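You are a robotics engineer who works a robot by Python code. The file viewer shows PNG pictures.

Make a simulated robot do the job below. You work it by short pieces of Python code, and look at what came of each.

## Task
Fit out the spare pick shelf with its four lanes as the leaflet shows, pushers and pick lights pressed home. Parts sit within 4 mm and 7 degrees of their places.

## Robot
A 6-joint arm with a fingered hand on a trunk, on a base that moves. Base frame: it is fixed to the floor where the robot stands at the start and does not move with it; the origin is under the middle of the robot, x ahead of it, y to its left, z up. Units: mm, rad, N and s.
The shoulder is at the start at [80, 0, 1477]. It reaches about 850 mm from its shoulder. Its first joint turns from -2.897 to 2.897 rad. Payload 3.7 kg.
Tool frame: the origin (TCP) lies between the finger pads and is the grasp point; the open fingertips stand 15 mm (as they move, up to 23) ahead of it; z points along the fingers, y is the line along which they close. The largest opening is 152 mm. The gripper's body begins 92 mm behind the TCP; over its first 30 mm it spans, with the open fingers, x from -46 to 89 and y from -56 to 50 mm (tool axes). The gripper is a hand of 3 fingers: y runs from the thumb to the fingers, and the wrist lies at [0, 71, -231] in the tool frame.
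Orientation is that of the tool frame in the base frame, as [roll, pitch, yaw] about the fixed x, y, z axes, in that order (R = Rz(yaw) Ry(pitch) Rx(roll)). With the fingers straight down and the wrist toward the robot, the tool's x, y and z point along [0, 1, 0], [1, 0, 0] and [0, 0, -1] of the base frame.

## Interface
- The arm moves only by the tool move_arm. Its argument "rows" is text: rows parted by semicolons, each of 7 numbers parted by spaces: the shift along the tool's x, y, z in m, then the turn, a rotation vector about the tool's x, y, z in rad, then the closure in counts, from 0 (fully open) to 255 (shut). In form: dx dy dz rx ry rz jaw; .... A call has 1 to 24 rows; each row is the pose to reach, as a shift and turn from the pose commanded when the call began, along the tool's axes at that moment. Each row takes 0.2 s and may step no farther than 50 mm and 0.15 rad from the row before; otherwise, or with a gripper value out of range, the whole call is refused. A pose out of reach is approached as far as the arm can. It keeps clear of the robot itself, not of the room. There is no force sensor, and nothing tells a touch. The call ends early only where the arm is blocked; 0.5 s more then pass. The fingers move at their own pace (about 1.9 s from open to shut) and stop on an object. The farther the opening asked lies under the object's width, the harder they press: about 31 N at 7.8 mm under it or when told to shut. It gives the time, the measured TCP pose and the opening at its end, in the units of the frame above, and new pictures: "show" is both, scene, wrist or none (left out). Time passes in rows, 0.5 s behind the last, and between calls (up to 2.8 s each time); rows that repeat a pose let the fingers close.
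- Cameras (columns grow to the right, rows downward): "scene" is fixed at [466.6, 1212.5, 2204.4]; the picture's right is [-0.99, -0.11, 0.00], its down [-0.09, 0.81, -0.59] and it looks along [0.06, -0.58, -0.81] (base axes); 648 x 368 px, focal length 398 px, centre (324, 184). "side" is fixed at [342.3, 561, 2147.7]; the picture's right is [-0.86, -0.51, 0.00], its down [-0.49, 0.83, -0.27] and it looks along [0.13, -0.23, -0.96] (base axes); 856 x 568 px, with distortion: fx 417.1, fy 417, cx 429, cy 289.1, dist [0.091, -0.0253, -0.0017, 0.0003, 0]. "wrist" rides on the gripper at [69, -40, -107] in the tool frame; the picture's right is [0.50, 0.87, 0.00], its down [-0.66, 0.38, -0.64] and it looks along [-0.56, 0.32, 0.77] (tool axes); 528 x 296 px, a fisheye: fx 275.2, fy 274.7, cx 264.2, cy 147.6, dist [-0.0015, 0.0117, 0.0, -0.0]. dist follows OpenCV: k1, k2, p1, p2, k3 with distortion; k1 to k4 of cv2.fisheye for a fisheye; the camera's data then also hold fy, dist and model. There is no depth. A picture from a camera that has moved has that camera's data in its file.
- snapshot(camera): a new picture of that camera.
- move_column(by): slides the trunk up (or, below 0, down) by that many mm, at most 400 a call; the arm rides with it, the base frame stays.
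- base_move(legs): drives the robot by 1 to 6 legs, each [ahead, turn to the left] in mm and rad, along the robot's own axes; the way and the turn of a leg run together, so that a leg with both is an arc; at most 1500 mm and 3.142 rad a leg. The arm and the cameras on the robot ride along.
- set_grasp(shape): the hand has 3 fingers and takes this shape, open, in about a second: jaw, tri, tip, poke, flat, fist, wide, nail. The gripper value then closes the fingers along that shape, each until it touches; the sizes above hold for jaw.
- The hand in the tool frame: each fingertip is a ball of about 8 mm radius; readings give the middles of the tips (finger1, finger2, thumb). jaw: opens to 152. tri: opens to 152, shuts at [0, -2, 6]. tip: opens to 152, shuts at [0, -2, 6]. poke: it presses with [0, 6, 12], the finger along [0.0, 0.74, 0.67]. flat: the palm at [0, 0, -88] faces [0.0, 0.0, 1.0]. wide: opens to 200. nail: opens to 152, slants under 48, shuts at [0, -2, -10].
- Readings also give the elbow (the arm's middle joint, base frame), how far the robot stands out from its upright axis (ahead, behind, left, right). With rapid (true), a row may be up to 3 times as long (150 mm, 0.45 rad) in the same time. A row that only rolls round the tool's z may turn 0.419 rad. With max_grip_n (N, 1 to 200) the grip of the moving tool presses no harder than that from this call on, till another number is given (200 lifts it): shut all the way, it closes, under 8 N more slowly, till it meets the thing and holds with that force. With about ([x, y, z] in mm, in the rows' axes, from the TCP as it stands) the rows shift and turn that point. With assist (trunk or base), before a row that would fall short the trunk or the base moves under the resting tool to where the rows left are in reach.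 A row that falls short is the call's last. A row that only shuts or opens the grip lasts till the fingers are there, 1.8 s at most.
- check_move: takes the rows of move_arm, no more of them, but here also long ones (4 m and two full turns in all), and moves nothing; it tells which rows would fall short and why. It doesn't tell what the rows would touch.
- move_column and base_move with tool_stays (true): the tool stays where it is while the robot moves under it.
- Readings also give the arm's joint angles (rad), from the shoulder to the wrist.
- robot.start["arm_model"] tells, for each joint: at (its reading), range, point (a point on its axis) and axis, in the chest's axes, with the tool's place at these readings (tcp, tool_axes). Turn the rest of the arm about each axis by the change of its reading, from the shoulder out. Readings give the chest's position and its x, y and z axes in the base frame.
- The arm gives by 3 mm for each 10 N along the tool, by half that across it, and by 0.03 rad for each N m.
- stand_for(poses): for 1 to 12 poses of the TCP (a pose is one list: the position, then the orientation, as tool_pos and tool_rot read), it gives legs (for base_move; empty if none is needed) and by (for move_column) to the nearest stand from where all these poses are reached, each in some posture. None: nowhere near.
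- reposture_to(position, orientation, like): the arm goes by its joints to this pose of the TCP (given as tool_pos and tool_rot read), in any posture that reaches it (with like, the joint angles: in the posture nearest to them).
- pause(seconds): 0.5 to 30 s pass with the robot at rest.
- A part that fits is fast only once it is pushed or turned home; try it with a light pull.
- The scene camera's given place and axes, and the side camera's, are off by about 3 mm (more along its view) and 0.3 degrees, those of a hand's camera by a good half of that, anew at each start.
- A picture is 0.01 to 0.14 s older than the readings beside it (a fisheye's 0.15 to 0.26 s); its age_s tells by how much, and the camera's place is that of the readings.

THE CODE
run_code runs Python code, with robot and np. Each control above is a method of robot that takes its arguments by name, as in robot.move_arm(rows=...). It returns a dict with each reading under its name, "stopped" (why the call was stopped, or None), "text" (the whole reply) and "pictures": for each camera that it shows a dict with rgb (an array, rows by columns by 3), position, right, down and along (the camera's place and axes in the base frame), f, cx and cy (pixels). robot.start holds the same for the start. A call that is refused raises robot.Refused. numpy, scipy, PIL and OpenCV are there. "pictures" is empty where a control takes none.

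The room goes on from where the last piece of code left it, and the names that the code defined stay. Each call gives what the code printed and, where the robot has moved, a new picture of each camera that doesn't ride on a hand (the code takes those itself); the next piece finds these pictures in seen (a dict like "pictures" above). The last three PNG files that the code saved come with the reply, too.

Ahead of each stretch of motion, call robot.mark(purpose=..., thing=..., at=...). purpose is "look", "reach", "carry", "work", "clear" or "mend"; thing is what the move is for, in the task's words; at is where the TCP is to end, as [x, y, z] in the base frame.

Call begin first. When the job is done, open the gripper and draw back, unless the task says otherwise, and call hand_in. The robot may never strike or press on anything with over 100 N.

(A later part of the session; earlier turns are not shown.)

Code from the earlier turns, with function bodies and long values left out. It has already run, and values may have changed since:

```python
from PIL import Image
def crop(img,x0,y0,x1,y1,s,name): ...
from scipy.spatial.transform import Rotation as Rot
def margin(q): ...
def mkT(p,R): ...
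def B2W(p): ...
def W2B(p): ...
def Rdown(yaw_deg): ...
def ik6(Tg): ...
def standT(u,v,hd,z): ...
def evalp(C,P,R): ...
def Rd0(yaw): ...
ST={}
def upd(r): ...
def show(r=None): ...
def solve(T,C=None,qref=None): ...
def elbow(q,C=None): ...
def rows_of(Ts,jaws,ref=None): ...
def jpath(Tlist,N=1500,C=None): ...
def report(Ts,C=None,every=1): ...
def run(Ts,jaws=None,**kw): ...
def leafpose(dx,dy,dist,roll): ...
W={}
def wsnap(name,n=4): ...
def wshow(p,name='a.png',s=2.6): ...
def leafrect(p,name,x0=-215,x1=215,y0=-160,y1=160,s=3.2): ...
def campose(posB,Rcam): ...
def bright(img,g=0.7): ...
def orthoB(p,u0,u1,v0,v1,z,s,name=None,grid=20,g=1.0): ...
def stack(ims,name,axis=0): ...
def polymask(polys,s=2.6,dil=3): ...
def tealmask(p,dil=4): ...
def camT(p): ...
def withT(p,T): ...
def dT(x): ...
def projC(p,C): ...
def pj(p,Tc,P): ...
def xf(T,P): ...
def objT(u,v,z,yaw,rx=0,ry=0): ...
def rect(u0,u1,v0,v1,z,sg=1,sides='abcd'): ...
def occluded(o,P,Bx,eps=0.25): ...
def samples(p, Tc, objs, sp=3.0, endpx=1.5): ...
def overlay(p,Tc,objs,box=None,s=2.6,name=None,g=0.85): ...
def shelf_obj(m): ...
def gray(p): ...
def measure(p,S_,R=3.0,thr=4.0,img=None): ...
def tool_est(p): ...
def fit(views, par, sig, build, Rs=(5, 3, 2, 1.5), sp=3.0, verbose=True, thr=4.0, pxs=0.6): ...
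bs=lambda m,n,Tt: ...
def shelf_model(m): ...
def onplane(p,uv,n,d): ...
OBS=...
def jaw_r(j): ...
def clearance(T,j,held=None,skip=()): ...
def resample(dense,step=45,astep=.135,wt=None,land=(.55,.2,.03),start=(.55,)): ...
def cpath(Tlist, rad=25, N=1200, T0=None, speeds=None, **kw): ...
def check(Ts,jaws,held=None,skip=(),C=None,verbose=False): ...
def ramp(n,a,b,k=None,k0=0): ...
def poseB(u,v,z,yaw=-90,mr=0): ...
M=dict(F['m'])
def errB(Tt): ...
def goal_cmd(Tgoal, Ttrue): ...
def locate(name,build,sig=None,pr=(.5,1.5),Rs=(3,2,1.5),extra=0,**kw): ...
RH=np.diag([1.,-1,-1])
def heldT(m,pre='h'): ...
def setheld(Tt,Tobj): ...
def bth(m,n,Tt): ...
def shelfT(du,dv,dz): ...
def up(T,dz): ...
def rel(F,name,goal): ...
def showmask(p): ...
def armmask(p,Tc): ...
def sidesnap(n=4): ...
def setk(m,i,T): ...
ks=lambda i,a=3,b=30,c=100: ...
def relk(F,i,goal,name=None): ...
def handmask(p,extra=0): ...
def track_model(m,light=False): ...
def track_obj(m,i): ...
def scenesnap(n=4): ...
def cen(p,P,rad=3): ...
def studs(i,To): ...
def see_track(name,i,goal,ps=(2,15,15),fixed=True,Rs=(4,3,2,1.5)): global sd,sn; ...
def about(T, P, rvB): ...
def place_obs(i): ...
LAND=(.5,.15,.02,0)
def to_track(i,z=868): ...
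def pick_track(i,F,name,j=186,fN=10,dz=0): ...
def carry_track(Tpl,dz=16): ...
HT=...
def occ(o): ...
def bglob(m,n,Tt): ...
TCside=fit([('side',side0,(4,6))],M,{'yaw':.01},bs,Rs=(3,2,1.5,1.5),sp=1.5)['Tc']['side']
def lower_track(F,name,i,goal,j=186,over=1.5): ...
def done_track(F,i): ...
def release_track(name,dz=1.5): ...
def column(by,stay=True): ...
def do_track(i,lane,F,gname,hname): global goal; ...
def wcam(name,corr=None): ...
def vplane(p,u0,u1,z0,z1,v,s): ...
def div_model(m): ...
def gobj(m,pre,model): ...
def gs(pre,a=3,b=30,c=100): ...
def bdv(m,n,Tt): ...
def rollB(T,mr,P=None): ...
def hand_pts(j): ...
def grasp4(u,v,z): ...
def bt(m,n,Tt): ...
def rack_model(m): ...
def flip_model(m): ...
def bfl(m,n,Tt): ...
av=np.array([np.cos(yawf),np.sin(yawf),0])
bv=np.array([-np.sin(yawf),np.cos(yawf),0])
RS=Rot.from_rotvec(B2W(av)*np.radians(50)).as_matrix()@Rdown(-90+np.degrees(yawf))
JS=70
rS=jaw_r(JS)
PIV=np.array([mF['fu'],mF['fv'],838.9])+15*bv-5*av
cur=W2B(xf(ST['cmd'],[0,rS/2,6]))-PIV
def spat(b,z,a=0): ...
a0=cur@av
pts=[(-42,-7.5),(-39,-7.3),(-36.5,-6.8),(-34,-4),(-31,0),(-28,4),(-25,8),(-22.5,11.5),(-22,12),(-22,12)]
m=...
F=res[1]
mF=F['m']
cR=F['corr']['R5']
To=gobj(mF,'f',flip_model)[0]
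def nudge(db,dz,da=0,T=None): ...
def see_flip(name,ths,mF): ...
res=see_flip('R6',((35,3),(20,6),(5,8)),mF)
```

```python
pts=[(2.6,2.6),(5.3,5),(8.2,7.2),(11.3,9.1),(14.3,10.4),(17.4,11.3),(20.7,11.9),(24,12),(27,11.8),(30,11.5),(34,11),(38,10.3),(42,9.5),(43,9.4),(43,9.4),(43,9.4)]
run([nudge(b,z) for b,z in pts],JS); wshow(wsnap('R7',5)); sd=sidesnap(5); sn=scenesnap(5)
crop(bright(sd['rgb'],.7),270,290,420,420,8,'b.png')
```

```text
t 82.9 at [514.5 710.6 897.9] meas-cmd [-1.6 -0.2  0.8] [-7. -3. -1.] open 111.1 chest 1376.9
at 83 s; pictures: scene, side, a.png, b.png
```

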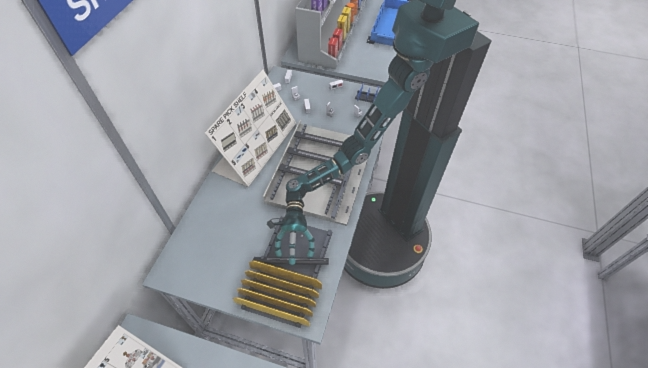

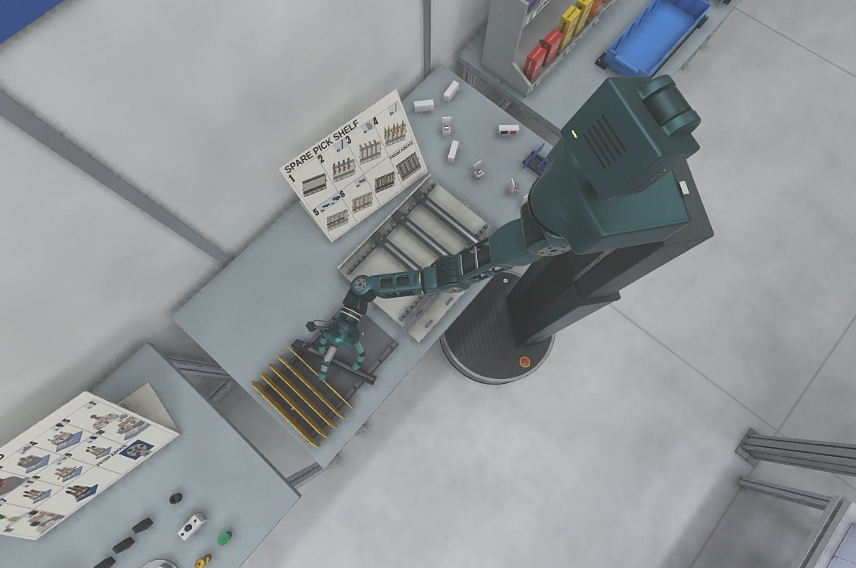

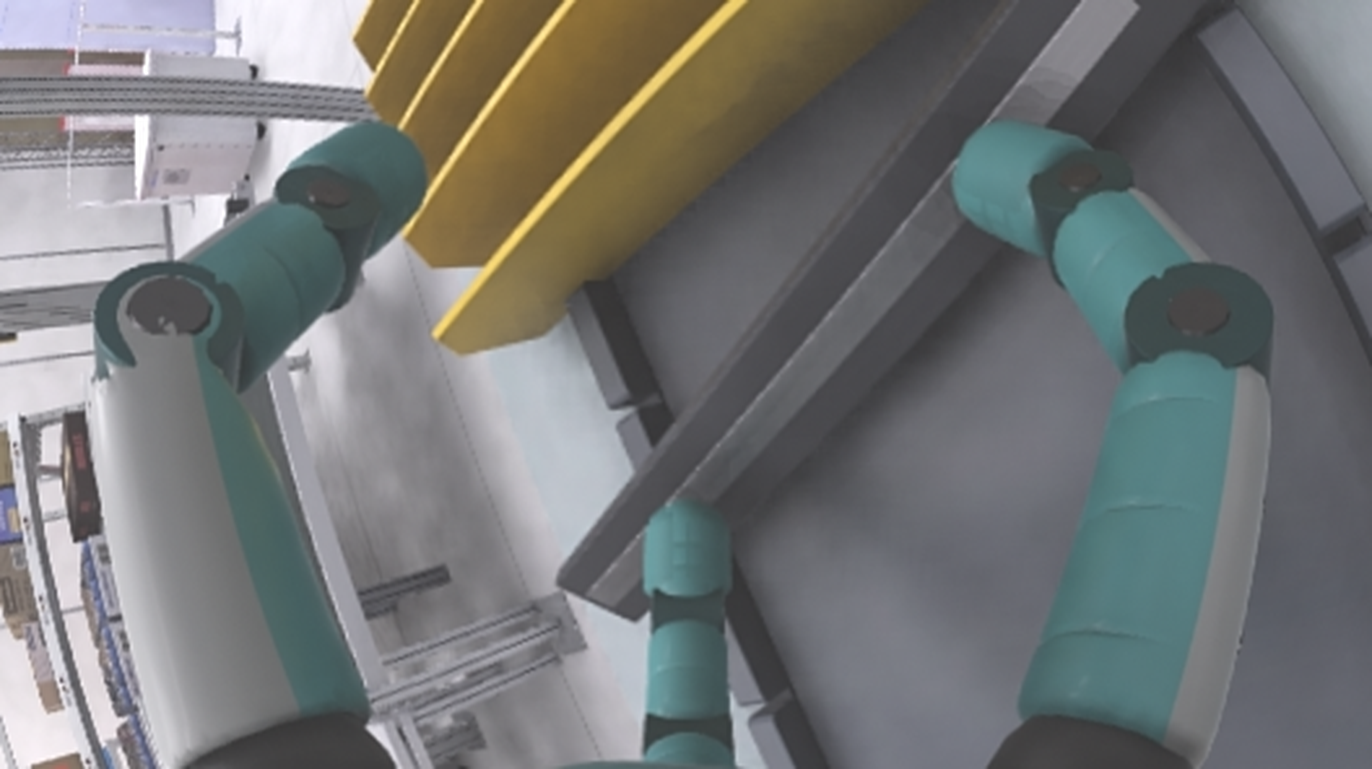

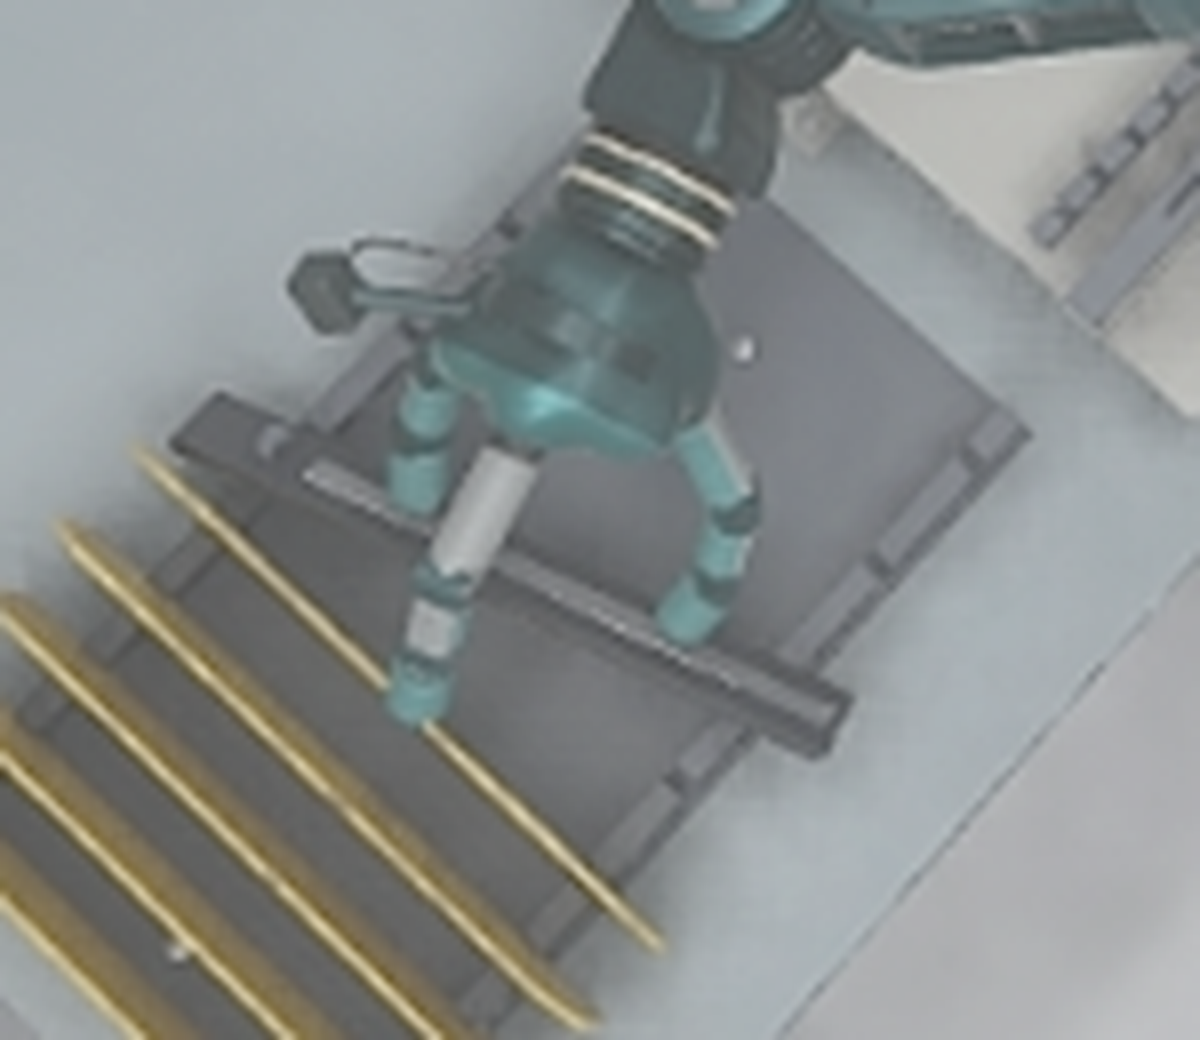

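```python
W['R7']['mask']=handmask(W['R7']); M['fH']=12
m=dict(M); m.update(fu=528,fv=712,fz=854.5,fy=275,frx=700,fry=0,d0rx=100)
F=fit([('R7',W['R7'],(1.5,3),cR),('side',sd,(.3,.3)),('scene',sn,(.3,.3))],m,dict(fu=5,fv=5,fz=3,fy=20,frx=100,fry=10,d0rx=50,d0v=1),bfl,Rs=(8,6,4,3,2,1.5),thr=2.5,sp=2)
overlay(W['R7'],F['Tc']['R7'],bfl(F['m'],'R7',0),name='a.png',g=.6); overlay(sd,TCside,bfl(F['m'],'R7',0),box=(280,325,390,400),s=11,name='b.png',g=.6)
To=gobj(F['m'],'f',flip_model)[0]; print(errB(F['Tt']['R7']))
for k in('fu','fv','fz','fy','frx','fry','d0rx','d0v'): M[k]=F['m'][k]
OBS.pop('fall1');OBS.pop('fall2')
for rr in(0,-100,-200):
    Tg=To@np.linalg.inv(mkT([0,-8.1,0],Rot.from_rotvec([rr/1000,0,0]).as_matrix()@RH)); q=solve(Tg)
    print(rr,W2B(Tg[:3,3]).round(1),margin(q),clearance(Tg,167),W2B(xf(Tg,[[29.7,17.15,6],[-29.7,17.15,6],[0,-34.3,6]])).round(1).tolist())
```

```text
fu=529.53(0.52) fv=710.39(0.23) fz=855.39(0.50) fy=276.65(1.95) frx=676.62(20.10) fry=-4.47(4.73) d0rx=114.84(4.74) d0v=777.03(0.27)
   R7 n 1736 med 0.18 corr [ 0.5 -0.9  0.  -0.7  4.2  0.7]
   side n 1665 med 0.21 corr [-0.1  0.1  0.3 -0.2 -0.1 -0.1]
   scene n 1293 med 0.29 corr [ 0.   0.1 -0.1 -0.1 -0.  -0.1]
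(array([-1.56,  1.72,  1.33]), array([-7. , -5.2, -4.7]))
0 [531.3 704.3 850.3] 0.697422014731174 (np.float64(2.538020202854227), 'tracks') [[562.5, 703.2, 835.0], [505.4, 687.0, 834.8], [522.9, 733.6, 867.1]]
-100 [531.1 704.8 849.7] 0.5323137748940128 (np.float64(1.0340517388221997), 'tracks') [[562.0, 705.2, 833.6], [504.8, 689.0, 833.3], [523.2, 732.4, 869.5]]
Traceback (most recent call last):
  File "code71", line 11, in <module>
    print(rr,W2B(Tg[:3,3]).round(1),margin(q),clearance(Tg,167),W2B(xf(Tg,[[29.7,17.15,6],[-29.7,17.15,6],[0,-34.3,6]])).round(1).tolist())
                                    ~~~~~~^^^
  File "code6", line 34, in margin
    def margin(q): return min(min(q[i]-RNG[i,0],RNG[i,1]-q[i]) for i in ACT)
                          ~~~^^^^^^^^^^^^^^^^^^^^^^^^^^^^^^^^^^^^^^^^^^^^^^^
  File "code6", line 34, in <genexpr>
    def margin(q): return min(min(q[i]-RNG[i,0],RNG[i,1]-q[i]) for i in ACT)
                                  ~^^^
TypeError: 'NoneType' object is not subscriptable
at 83 s; pictures: a.png, b.png
```

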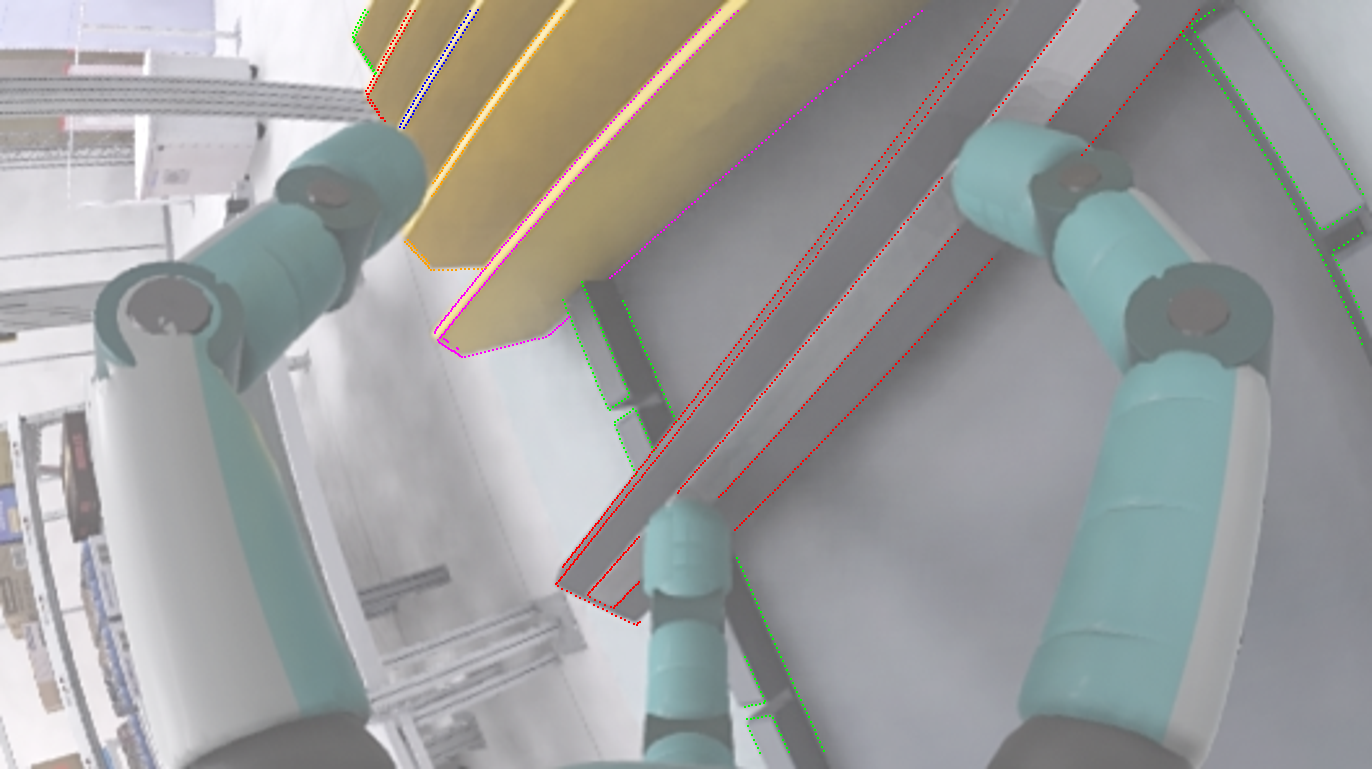

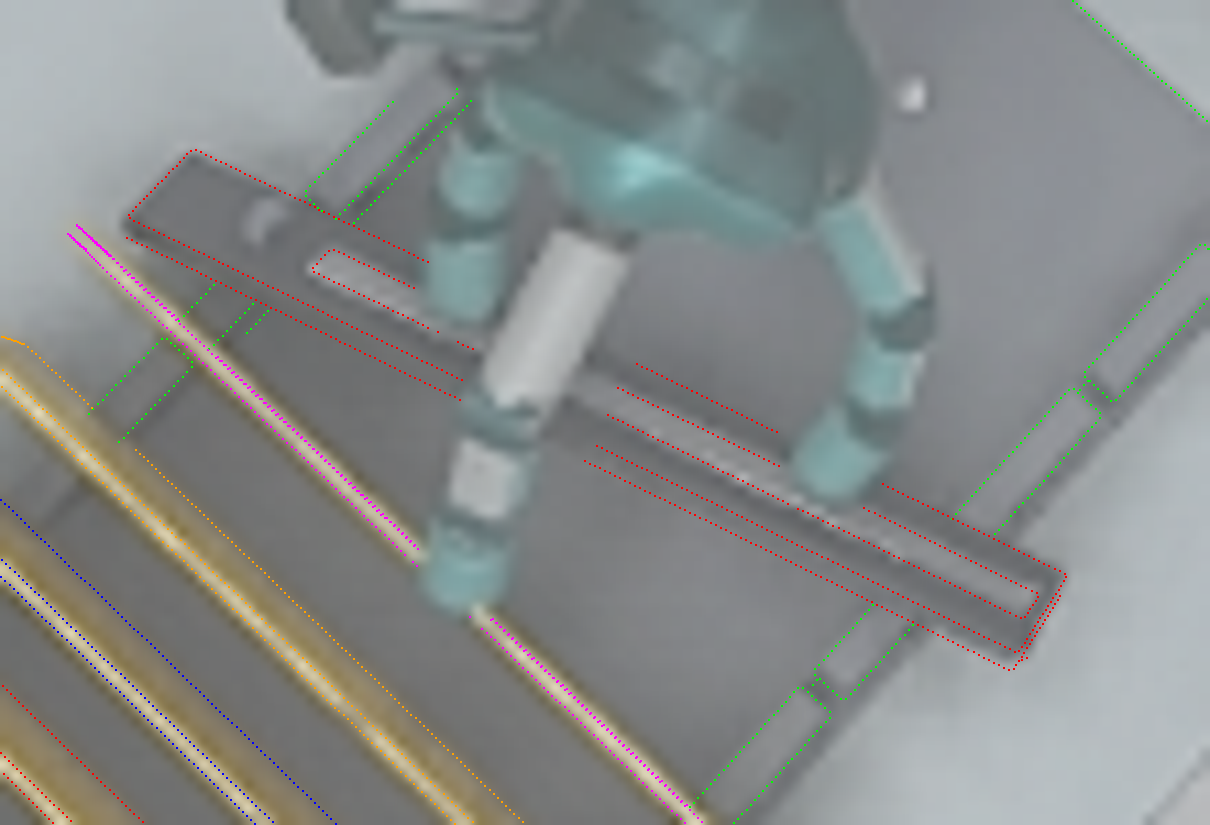

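```python
import inspect
print({k:round(float(v),1) for k,v in M.items()}); print(OBS); print(LAND); print(HT if 'HT' in globals() else None); show()
print(list(W.keys()))
```

```text
{'u': 579.1, 'v': 271.3, 'z': 850.1, 'yaw': -2.2, 'cu': 115.2, 'cw': 10.2, 'tw': 13.3, 'ch': 16.0, 'hw': 224.3, 'r0': -155.3, 'r1': -139.3, 'rh': 16.0, 'su': -147.3, 'sw': 4.1, 'sl': 31.6, 'lu': -188.9, 'lw': 6.9, 'll': 29.1, 'b0': 141.7, 'b1': 147.1, 'bh': 24.7, 'pf': -203.9, 'lz': -15.9, 'lt': -9.0, 'tL': 277.0, 'tW': 31.0, 'tH': 8.0, 'ts0': -134.9, 'ts1': 87.4, 'tsw': 9.9, 'tsh': 0.5, 'tu': 104.3, 'tuw': 7.2, 'tul': 11.2, 'tuh': 8.8, 'tz': 846.6, 'k0u': 581.4, 'k0v': 132.3, 'k0y': 2.7, 'k1u': 581.0, 'k1v': 232.1, 'k1y': -4.0, 'k2u': 580.4, 'k2v': 332.2, 'k2y': -1.0, 'k3u': 529.8, 'k3v': 727.5, 'k3y': -1.4, 'hx': -7.6, 'hy': 4.4, 'hz': -0.2, 'hrx': -108.9, 'hry': -62.7, 'hrz': 1044.6, 'k0z': 875.1, 'k0rx': 0.0, 'k0ry': -2.9, 'k1z': 874.7, 'k1rx': 0.0, 'k1ry': 0.0, 'k2z': 874.8, 'k2rx': 0.0, 'k2ry': 0.0, 'dL': 277.0, 'dT': 3.2, 'dH': 61.9, 'dC': 20.2, 'd0u': 529.8, 'd0v': 777.0, 'd0z': 824.2, 'd0y': -2.8, 'd0rx': 114.8, 'd0ry': 0.0, 'd1u': 529.7, 'd1v': 809.8, 'd1z': 824.4, 'd1y': -2.7, 'd1rx': 7.3, 'd1ry': 0.0, 'd2u': 530.3, 'd2v': 843.6, 'd2z': 824.1, 'd2y': -1.4, 'd2rx': 2.9, 'd2ry': 0.0, 'd3u': 530.3, 'd3v': 877.7, 'd3z': 823.9, 'd3y': -1.6, 'd3rx': 4.6, 'd3ry': 0.0, 'd4u': 531.3, 'd4v': 911.3, 'd4z': 824.4, 'd4y': -1.5, 'd4rx': -3.4, 'd4ry': 0.0, 'Ru': 100.3, 'Rw': 12.0, 'Rh': 15.4, 'Rs': 4.6, 'Re': -24.9, 'rku': 529.5, 'rkv': 566.4, 'rkz': 823.5, 'rky': -1.8, 'fH': 12.0, 'fT': 2.9, 'fL': 276.0, 'fu': 529.5, 'fv': 710.4, 'fz': 855.4, 'fy': 276.6, 'frx': 676.6, 'fry': -4.5}
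{'bench': [(342, -330, 790), (1010, 940, 821)], 'deck': [(423, 47, 831), (726, 497, 851)], 'front': [(423, 47, 831), (469, 497, 867.5)], 'backcomb': [(688, 55, 831), (700, 488, 867)], 'back': [(720, 47, 831), (726, 497, 876)], 'ledge': [(375, 47, 831), (423, 497, 843)], 'tracks': [(423, 541, 820), (636, 774, 823.6)], 'divs': [(391, 767, 820), (669, 914, 887)], 'right': [(370, -310, 831), (980, -40, 890)], 'trk0': [(440, np.float64(115.82172528083399), 850), (720, np.float64(147.821725280834), 875.5)], 'stud0': [(680, np.float64(125.82172528083399), 850), (690, np.float64(137.821725280834), 884)], 'trk1': [(440, np.float64(216.12917516162992), 850), (720, np.float64(248.12917516162992), 875.5)], 'stud1': [(680, np.float64(226.12917516162992), 850), (690, np.float64(238.12917516162992), 884)], 'trk2': [(440, np.float64(316.16135005123493), 850), (720, np.float64(348.16135005123493), 875.5)], 'stud2': [(680, np.float64(326.16135005123493), 850), (690, np.float64(338.16135005123493), 884)], 'bar1': [(423, 541, 820), (435.5, 774, 839)], 'bar2': [(623.7, 541, 820), (636, 774, 839)]}
(0.5, 0.15, 0.02, 0)
[[-132.           -9.            4.            5.        ]
 [-132.           -9.           12.            4.        ]
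 [-108.           -9.            4.            5.        ]
 [-108.           -9.           12.            4.        ]
 [ -84.           -9.            4.            5.        ]
 [ -84.           -9.           12.            4.        ]
 [ -60.           -9.            4.            5.        ]
 [ -60.           -9.           12.            4.        ]
 [ -36.           -9.            4.            5.        ]
 [ -36.           -9.           12.            4.        ]
 [ -12.           -9.            4.            5.        ]
 [ -12.           -9.           12.            4.        ]
 [  12.           -9.            4.            5.        ]
 [  12.           -9.           12.            4.        ]
 [  36.           -9.            4.            5.        ]
 [  36.           -9.           12.            4.        ]
 [  60.           -9.            4.            5.        ]
 [  60.           -9.           12.            4.        ]
 [  84.           -9.            4.            5.        ]
 [  84.           -9.           12.            4.        ]
 [ 108.           -9.            4.            5.        ]
 [ 108.           -9.           12.            4.        ]
 [ 132.           -9.            4.            5.        ]
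 [ 132.           -9.           12.            4.        ]
 [-135.          -21.            4.            4.        ]
 [-135.            3.            4.            4.        ]
 [-110.45454545  -21.            4.            4.        ]
 [-110.45454545    3.            4.            4.        ]
 [ -85.90909091  -21.            4.            4.        ]
 [ -85.90909091    3.            4.            4.        ]
 [ -61.36363636  -21.            4.            4.        ]
 [ -61.36363636    3.            4.            4.        ]
 [ -36.81818182  -21.            4.            4.        ]
 [ -36.81818182    3.            4.            4.        ]
 [ -12.27272727  -21.            4.            4.        ]
 [ -12.27272727    3.            4.            4.        ]
 [  12.27272727  -21.            4.            4.        ]
 [  12.27272727    3.            4.            4.        ]
 [  36.81818182  -21.            4.            4.        ]
 [  36.81818182    3.            4.            4.        ]
 [  61.36363636  -21.            4.            4.        ]
 [  61.36363636    3.            4.            4.        ]
 [  85.90909091  -21.            4.            4.        ]
 [  85.90909091    3.            4.            4.        ]
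 [ 110.45454545  -21.            4.            4.        ]
 [ 110.45454545    3.            4.            4.        ]
 [ 135.          -21.            4.            4.        ]
 [ 135.            3.            4.            4.        ]]
t 82.9 stopped None tcpB [514.5 710.6 897.9] rot [-2.276, -0.001, 0.092] open 111.1 q [0.113, 0.435, 0.0, 0.93, 1.676, -1.077, 1.339]
  tips [[54.8, 31.9, 6.4], [-54.9, 32.3, 6.1], [-0.3, -63.4, 5.9]] base [229.  134.6] 51.6 chest z 1376.9
['via', 'leaf1', 'leaf2', 'S1', 'S2', 'S2b', 'S2c', 'G1', 'G1b', 'G1c', 'H1', 'H1b', 'H1c', 'H1d', 'H1e', 'G2', 'H2', 'H2b', 'G3', 'H3', 'H3b', 'G4', 'G4b', 'G4c', 'D1', 'R1', 'R2', 'R3', 'R4', 'R5', 'R6', 'R7']
at 83 s; pictures: none, as the robot has not moved
```

```python
sd=sidesnap(4); sn=scenesnap(4)
Image.fromarray(sd['rgb']).resize((1284,852),Image.LANCZOS).save('a.png')
overlay(W['R7'],F['Tc']['R7'],bfl(F['m'],'R7',0),name='b.png',g=.7)
Image.fromarray(sn['rgb']).resize((1296,736),Image.LANCZOS).save('c.png')
print(RH, ST.get('RH'))
To=gobj(M,'f',flip_model)[0]; Tg=To@np.linalg.inv(mkT([0,-8.1,0],RH)); print(W2B(Tg[:3,3]),np.array([W2B(Tg[:3,i]) for i in range(3)]).round(3))
print(np.array([W2B(ST['cmd'][:3,i]) for i in range(3)]).round(3))
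```

```text
[[ 1.  0.  0.]
 [ 0. -1.  0.]
 [ 0.  0. -1.]] None
[531.27957364 704.32033881 850.32294442] [[ 0.962  0.273  0.004]
 [ 0.216 -0.749 -0.626]
 [-0.168  0.603 -0.78 ]]
[[ 0.96   0.28   0.   ]
 [ 0.18  -0.617 -0.766]
 [-0.214  0.735 -0.643]]
at 83 s; pictures: a.png, b.png, c.png
```

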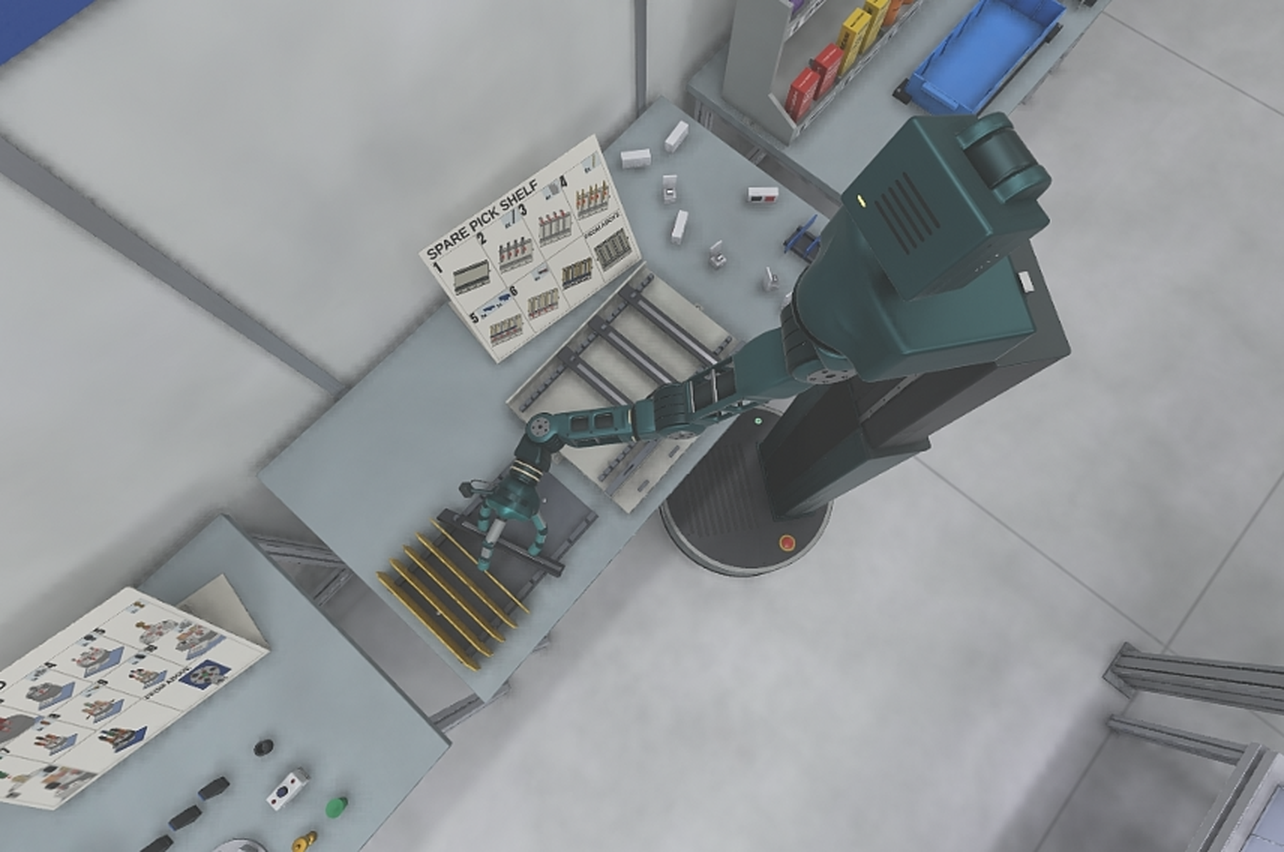

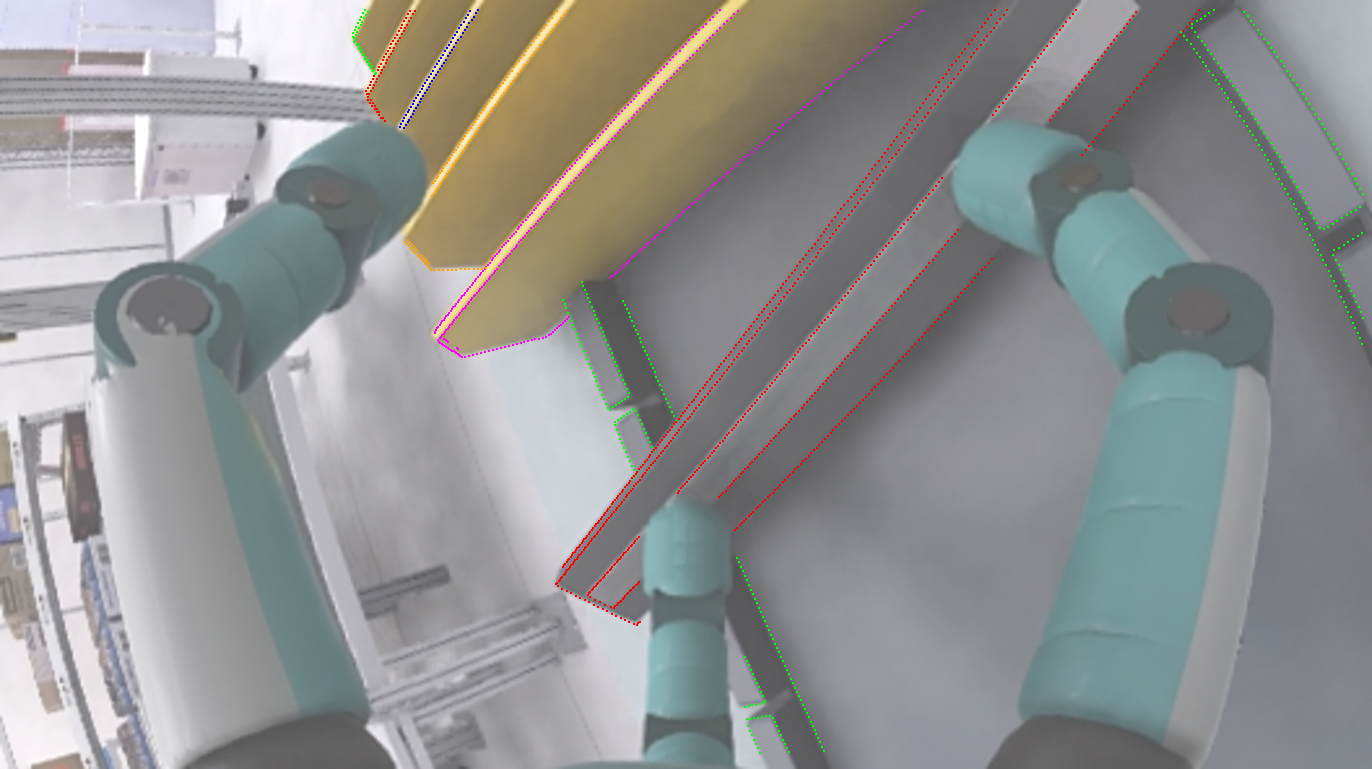

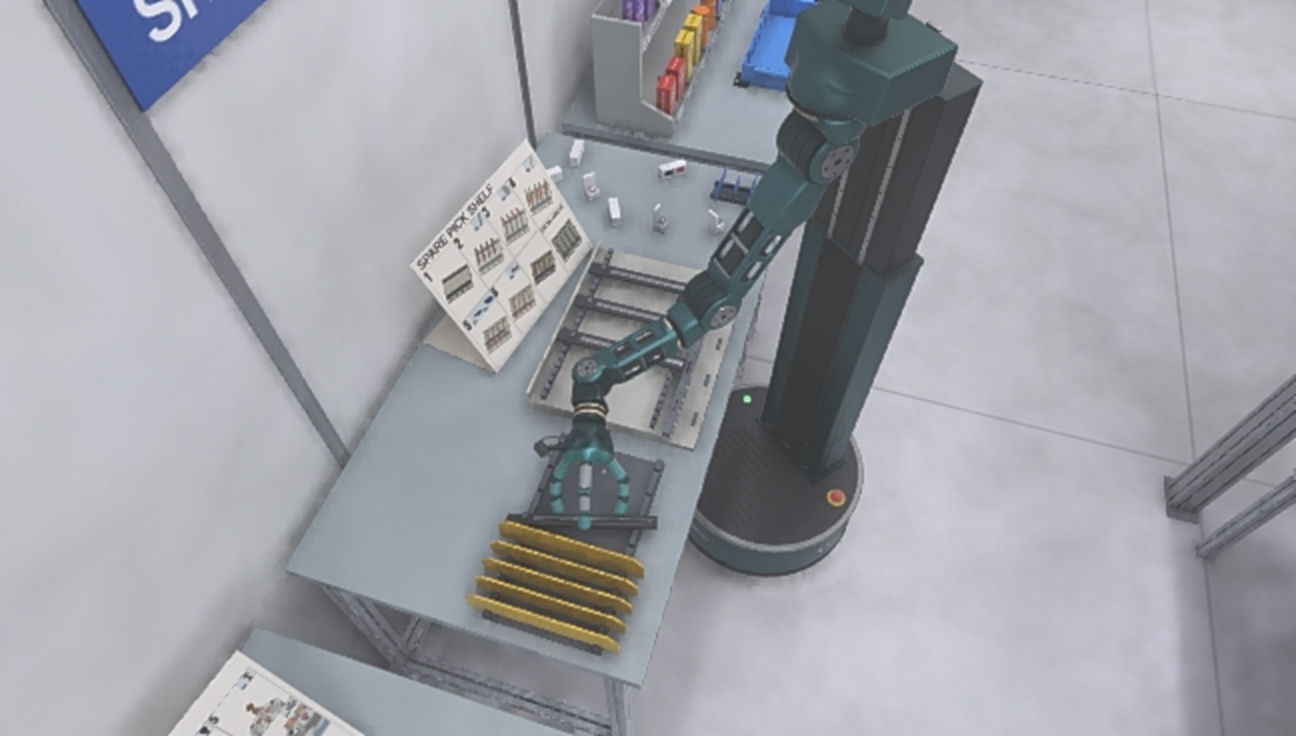

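```python
def boxd(Pw,T,Bx):
    Q=xf(np.linalg.inv(T),Pw); return np.min([np.linalg.norm(np.maximum(0,np.maximum(b[0]-Q,Q-b[1])),axis=1) for b in Bx],axis=0)
def oclear(Ts,jaws,objs,held=None,verbose=True):
    if np.isscalar(jaws): jaws=[jaws]*len(Ts)
    out=[]
    for T,j in zip(Ts,jaws):
        H=hand_pts(j) if held is None else held; Pw=xf(T,H[:,:3]); out.append([(boxd(Pw,o[0],o[2])-H[:,3]).min() for o in objs])
    out=np.array(out)
    if verbose: print(out.round(1).T)
    return out
Tt=F['Tt']['R7']; To=gobj(M,'f',flip_model)[0]
Tg=To@np.linalg.inv(mkT([0,-8.1,2],RH))
Tpre=goal_cmd(Tg@mkT([0,0,-15],np.eye(3)),Tt); Tv=goal_cmd(Tg@mkT([0,-3,-32],np.eye(3)),Tt)
P=cpath([Tv,Tpre],rad=12,speeds=[25,15],land=LAND); J=ramp(len(P),70,165,k=len(P)-3)
check(P,J,skip=('tracks','bar1','bar2','divs'),verbose=True)
oclear(P+[Tg],J+[165],[gobj(M,'f',flip_model),gobj(M,'d0',div_model),gobj(M,'rk',rack_model)])
print(W2B(xf(Tg,hand_pts(165)[[0,7,14],:3])).round(1))
```

```text
0 [520.1 705.9 893.5] 89 [ 0.12  0.44  0.93  1.64 -1.08  1.36] m 0.89 38 bench
1 [527.5 697.  886.8] 108 [ 0.14  0.44  0.96  1.55 -1.08  1.42] m 0.92 35 bench
2 [534.6 688.4 880.1] 127 [ 0.15  0.44  0.98  1.47 -1.08  1.48] m 0.92 31 bench
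3 [536.8 688.4 869.6] 146 [ 0.14  0.46  0.92  1.46 -1.07  1.46] m 0.89 23 bench
4 [536.  691.4 864.1] 165 [ 0.14  0.48  0.87  1.48 -1.06  1.42] m 0.84 19 bench
5 [535.7 692.2 862.5] 165 [ 0.13  0.48  0.86  1.48 -1.06  1.41] m 0.82 17 bench
6 [535.7 692.3 862.2] 165 [ 0.13  0.48  0.86  1.48 -1.06  1.41] m 0.82 17 bench
7 [535.7 692.3 862.2] 165 [ 0.13  0.48  0.86  1.48 -1.06  1.41] m 0.82 17 bench
rows 8 margin 0.82 dq 0.09 clear 17 bench@6
[[11.4 14.9 19.5 15.3  8.2  6.5  6.3  6.3  1.7]
 [43.  37.5 38.5 37.6 38.7 38.  37.9 37.9 28.3]
 [41.5 44.9 40.4 36.2 35.8 34.4 34.3 34.3 28.8]]
[[563.8 701.9 836.3]
 [505.  685.1 836. ]
 [523.  733.2 869.3]]
at 83 s; pictures: none, as the robot has not moved
```

```python
robot.mark(purpose='mend',thing='fourth track',at=Tg[:3,3].round().tolist())
run(P,J); wsnap('R8')
F=locate('R8',bfl,gs('f',2,15,40)); print(errB(F['Tt']['R8'])); print({k:round(F['m'][k],1) for k in gs('f')})
overlay(W['R8'],F['Tc']['R8'],bfl(F['m'],'R8',0),name='a.png',g=.7)
print((np.linalg.inv(F['Tt']['R8'])@gobj(F['m'],'f',flip_model)[0]).round(3)); show()
```

```text
t 84.8 at [535.5 692.6 863.5] meas-cmd [-0.2  0.2  1.3] [-4. -3.  4.] open 50.8 chest 1376.9
fu=530.01(1.57) fv=710.64(0.58) fz=856.30(1.01) fy=274.87(4.33) fry=-5.83(8.71) frx=675.23(20.08)
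   R8 n 1311 med 0.22 corr [-0.2 -0.2  0.3 -1.2  1.4  1.5]
(array([-0.97,  0.81,  0.22]), array([-5.9, -3. ,  0.3]))
{'fu': np.float64(530.0), 'fv': np.float64(710.6), 'fz': np.float64(856.3), 'fy': np.float64(274.9), 'fry': np.float64(-5.8), 'frx': np.float64(675.2)}
[[ 1.0000e+00  2.0000e-03 -7.0000e-03  3.1000e-01]
 [ 2.0000e-03 -1.0000e+00 -3.0000e-03 -1.0225e+01]
 [-7.0000e-03  3.0000e-03 -1.0000e+00  1.6165e+01]
 [ 0.0000e+00  0.0000e+00  0.0000e+00  1.0000e+00]]
t 84.8 stopped None tcpB [535.5 692.6 863.5] rot [-2.461, -0.002, 0.094] open 50.8 q [0.134, 0.473, 0.0, 0.878, 1.471, -1.061, 1.421]
  tips [[27.6, 16.1, 4.4], [-26.5, 15.4, 4.4], [-0.1, -33.1, 5.4]] base [229.  134.6] 51.6 chest z 1376.9
at 85 s; pictures: scene, side, a.png
```

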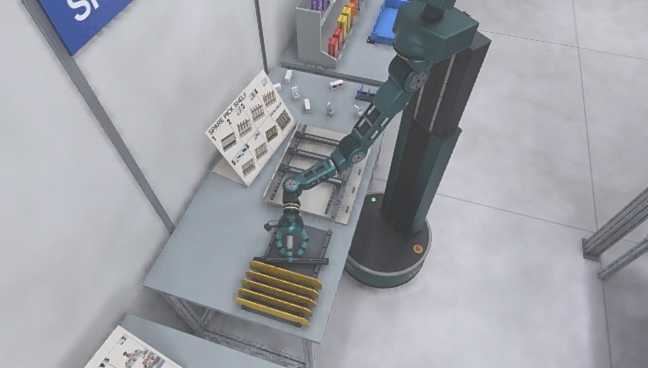

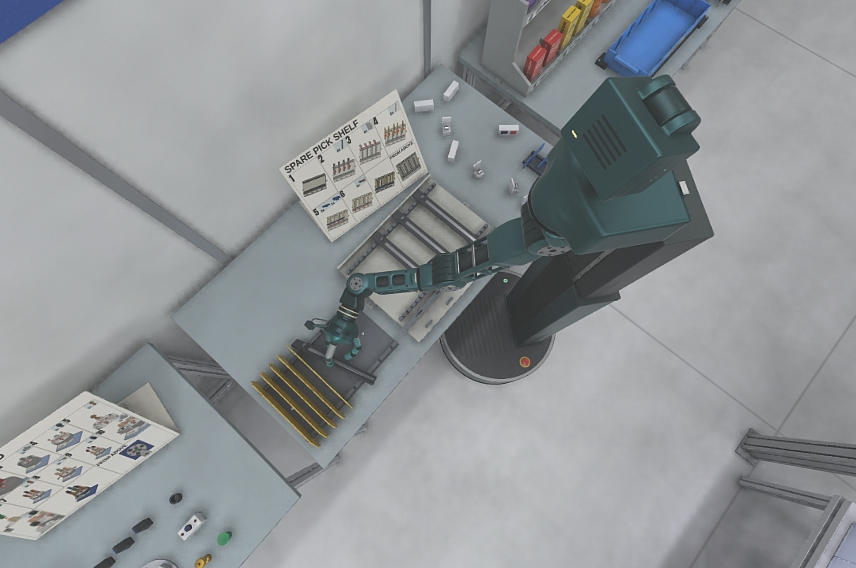

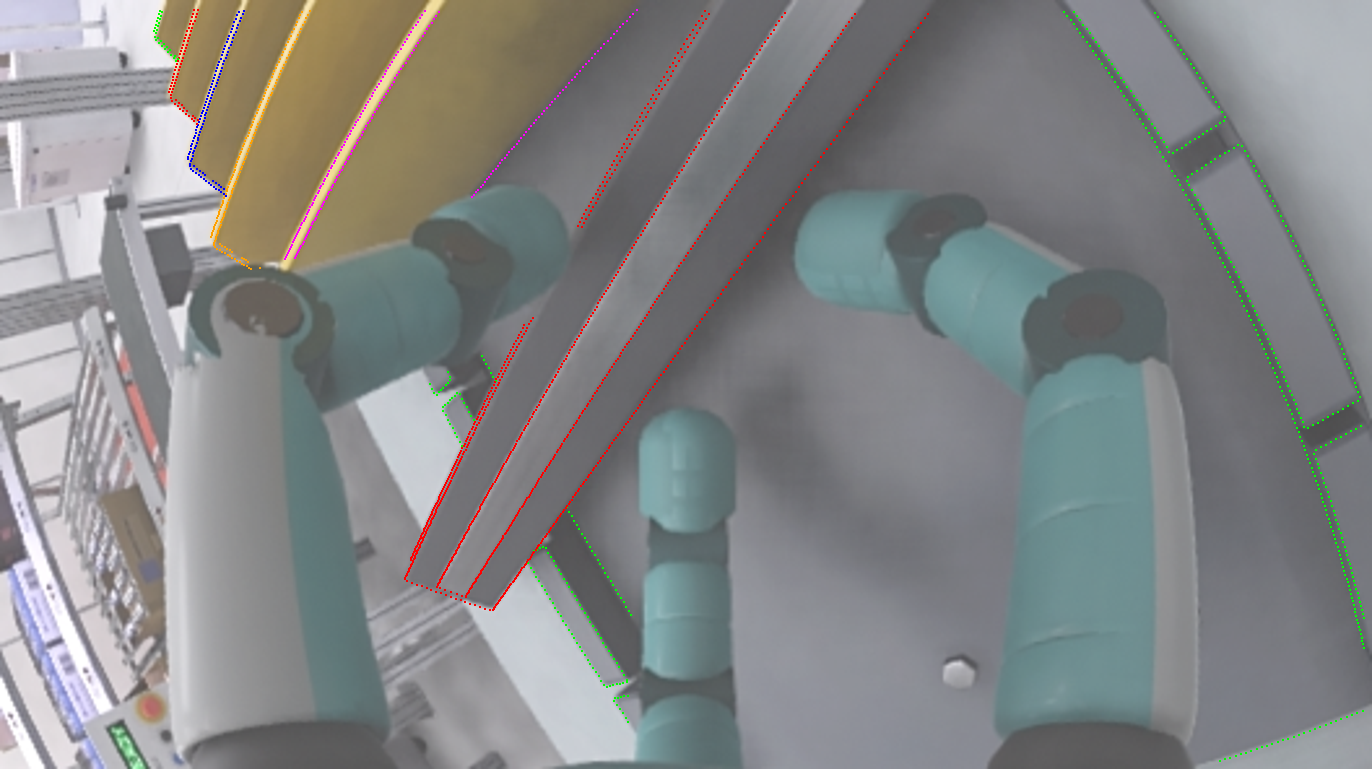

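```python
r=robot.snapshot(camera='wrist'); print(r.get('fingertips'),r.get('opening'))
Tt=F['Tt']['R8']; To=gobj(F['m'],'f',flip_model)[0]
Tg=goal_cmd(To@np.linalg.inv(mkT([0,-8.3,1.5],RH)),Tt); Tg[:3,:3]=ST['cmd'][:3,:3]
off=np.linalg.inv(ST['cmd'])@Tt
print(W2B(Tg[:3,3]), W2B(xf(Tg@off,hand_pts(165)[[0,7,14],:3])).round(1))
P=cpath([Tg],step=8,land=(.35,0),start=()); run(P,163); show()
wsnap('R9'); F=locate('R9',bfl,gs('f',2,15,40)); print(errB(F['Tt']['R9'])); print({k:round(float(F['m'][k]),1) for k in gs('f')})
overlay(W['R9'],F['Tc']['R9'],bfl(F['m'],'R9',0),name='a.png',g=.7)
print((np.linalg.inv(F['Tt']['R9'])@gobj(F['m'],'f',flip_model)[0]).round(3))
```

```text
None None
[533.01280657 702.69476007 852.05954547] [[564.2 702.4 836.6]
 [505.5 685.4 836.5]
 [523.3 733.5 869.8]]
t 85.7 at [532.5 702.6 853.1] meas-cmd [-0.6 -0.1  1. ] [-4. -3.  4.] open 54.1 chest 1376.9
t 85.7 stopped None tcpB [532.5 702.6 853.1] rot [-2.461, -0.002, 0.094] open 54.1 q [0.112, 0.522, 0.0, 0.747, 1.524, -1.035, 1.33]
  tips [[30.3, 18.2, 6.1], [-30.3, 18.5, 6.3], [0.2, -35.9, 6.4]] base [229.  134.6] 51.6 chest z 1376.9
fu=529.72(1.58) fv=710.76(0.53) fz=855.85(0.85) fy=275.85(3.55) fry=-4.02(7.85) frx=674.06(17.74)
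   R9 n 1371 med 0.20 corr [-0.7  0.1  0.1 -0.2 -0.8  1.8]
(array([-1.25,  0.49,  0.03]), array([-5. , -1.5,  1.5]))
{'fu': 529.7, 'fv': 710.8, 'fz': 855.8, 'fy': 275.8, 'fry': -4.0, 'frx': 674.1}
[[ 1.000e+00  3.000e-03 -7.000e-03  1.440e-01]
 [ 3.000e-03 -1.000e+00 -6.000e-03 -8.458e+00]
 [-7.000e-03  6.000e-03 -1.000e+00  2.006e+00]
 [ 0.000e+00  0.000e+00  0.000e+00  1.000e+00]]
at 86 s; pictures: scene, side, a.png
```

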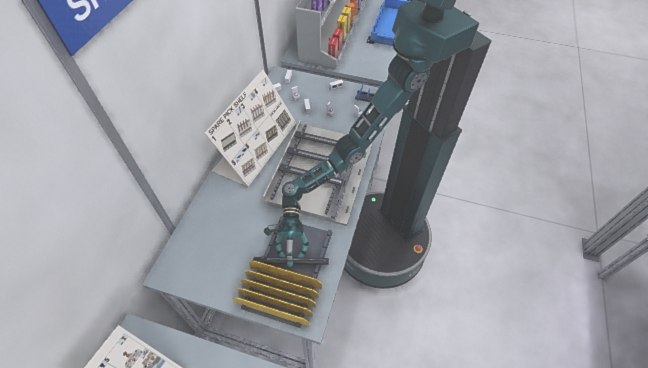

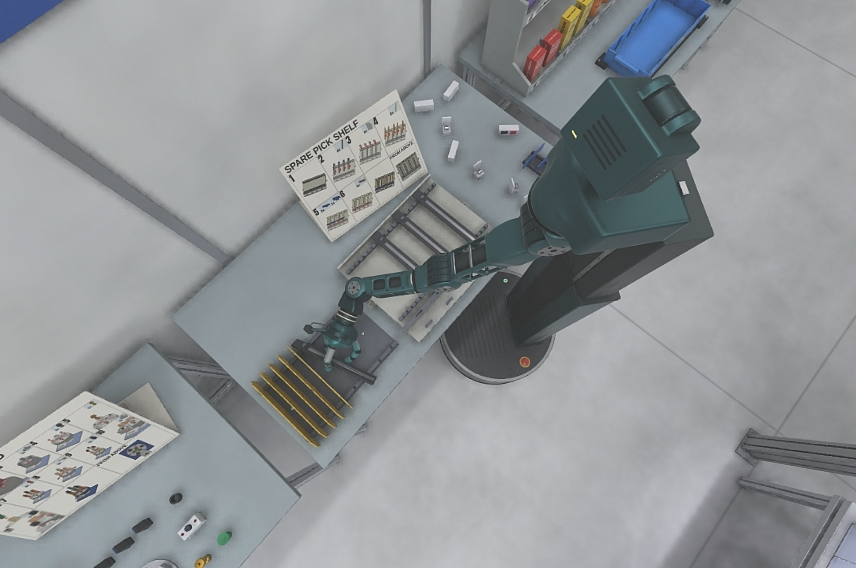

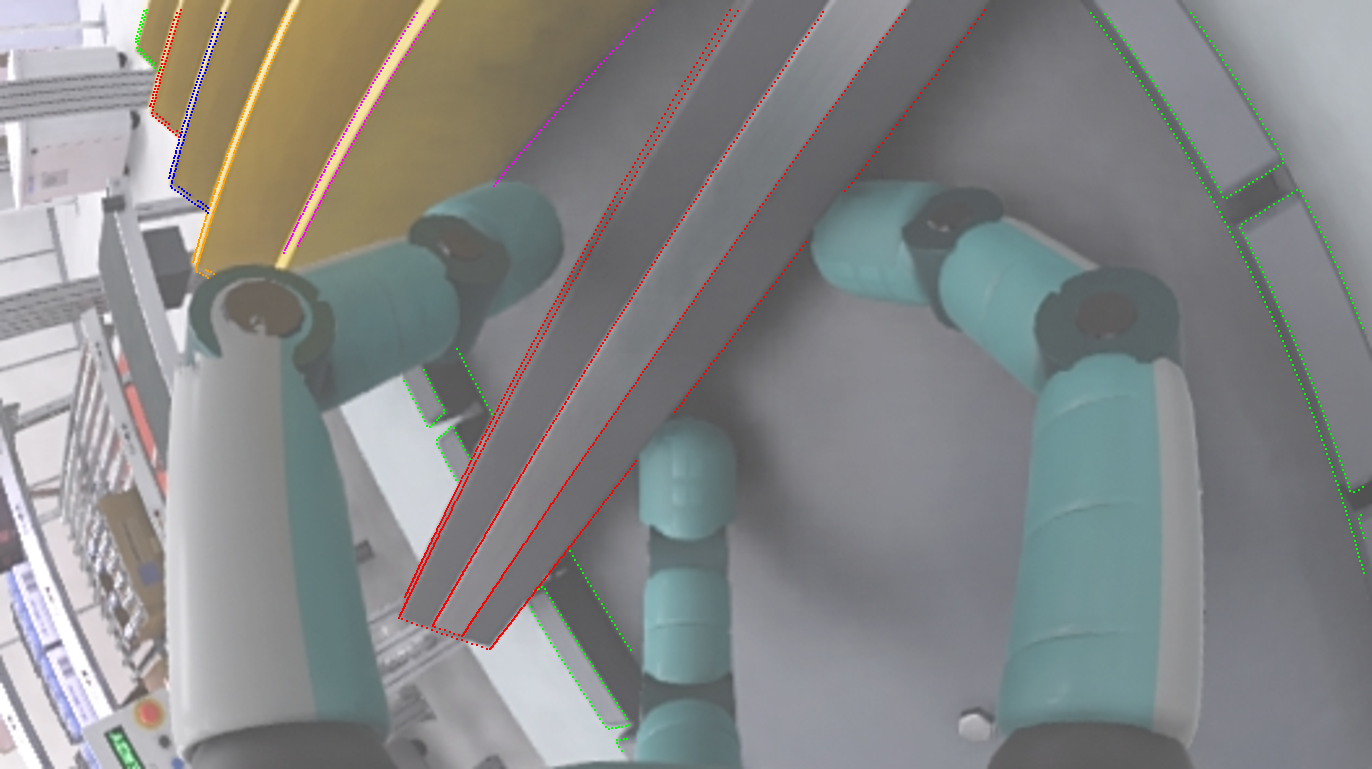

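```python
Tg2=ST['cmd']@mkT([0,0,1.4],np.eye(3))
run([Tg2,Tg2,Tg2],[163,186,186],max_grip_n=10); show()
wsnap('R10'); F=locate('R10',bfl,gs('f',2,15,60)); print(errB(F['Tt']['R10'])); print({k:round(float(F['m'][k]),1) for k in gs('f')})
overlay(W['R10'],F['Tc']['R10'],bfl(F['m'],'R10',0),name='a.png',g=.7)
print((np.linalg.inv(F['Tt']['R10'])@gobj(F['m'],'f',flip_model)[0]).round(3))
```

```text
t 87.4 at [532.8 702.6 849.5] meas-cmd [ 0.1 -0.9 -1.5] [-4. -3.  4.] open 43.4 chest 1376.9
t 87.4 stopped None tcpB [532.8 702.6 849.5] rot [-2.461, -0.002, 0.094] open 43.4 q [0.11, 0.527, 0.0, 0.735, 1.527, -1.033, 1.321]
  tips [[23.2, 13.1, 5.3], [-22.6, 13.1, 4.9], [-0.2, -30.0, 6.4]] base [229.  134.6] 51.6 chest z 1376.9
fu=529.92(1.56) fv=711.18(0.53) fz=856.78(0.88) fy=277.39(3.54) fry=-7.13(7.86) frx=642.84(18.08)
   R10 n 1373 med 0.18 corr [-0.3 -1.2  0.  -0.2  0.7  2.3]
(array([-1.01,  1.11,  0.1 ]), array([-4.6, -2.5, -0.4]))
{'fu': 529.9, 'fv': 711.2, 'fz': 856.8, 'fy': 277.4, 'fry': -7.1, 'frx': 642.8}
[[ 1.000e+00 -1.000e-03 -6.000e-03  4.700e-02]
 [-1.000e-03 -9.990e-01 -3.700e-02 -8.861e+00]
 [-6.000e-03  3.700e-02 -9.990e-01 -1.730e-01]
 [ 0.000e+00  0.000e+00  0.000e+00  1.000e+00]]
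at 87 s; pictures: scene, side, a.png
```

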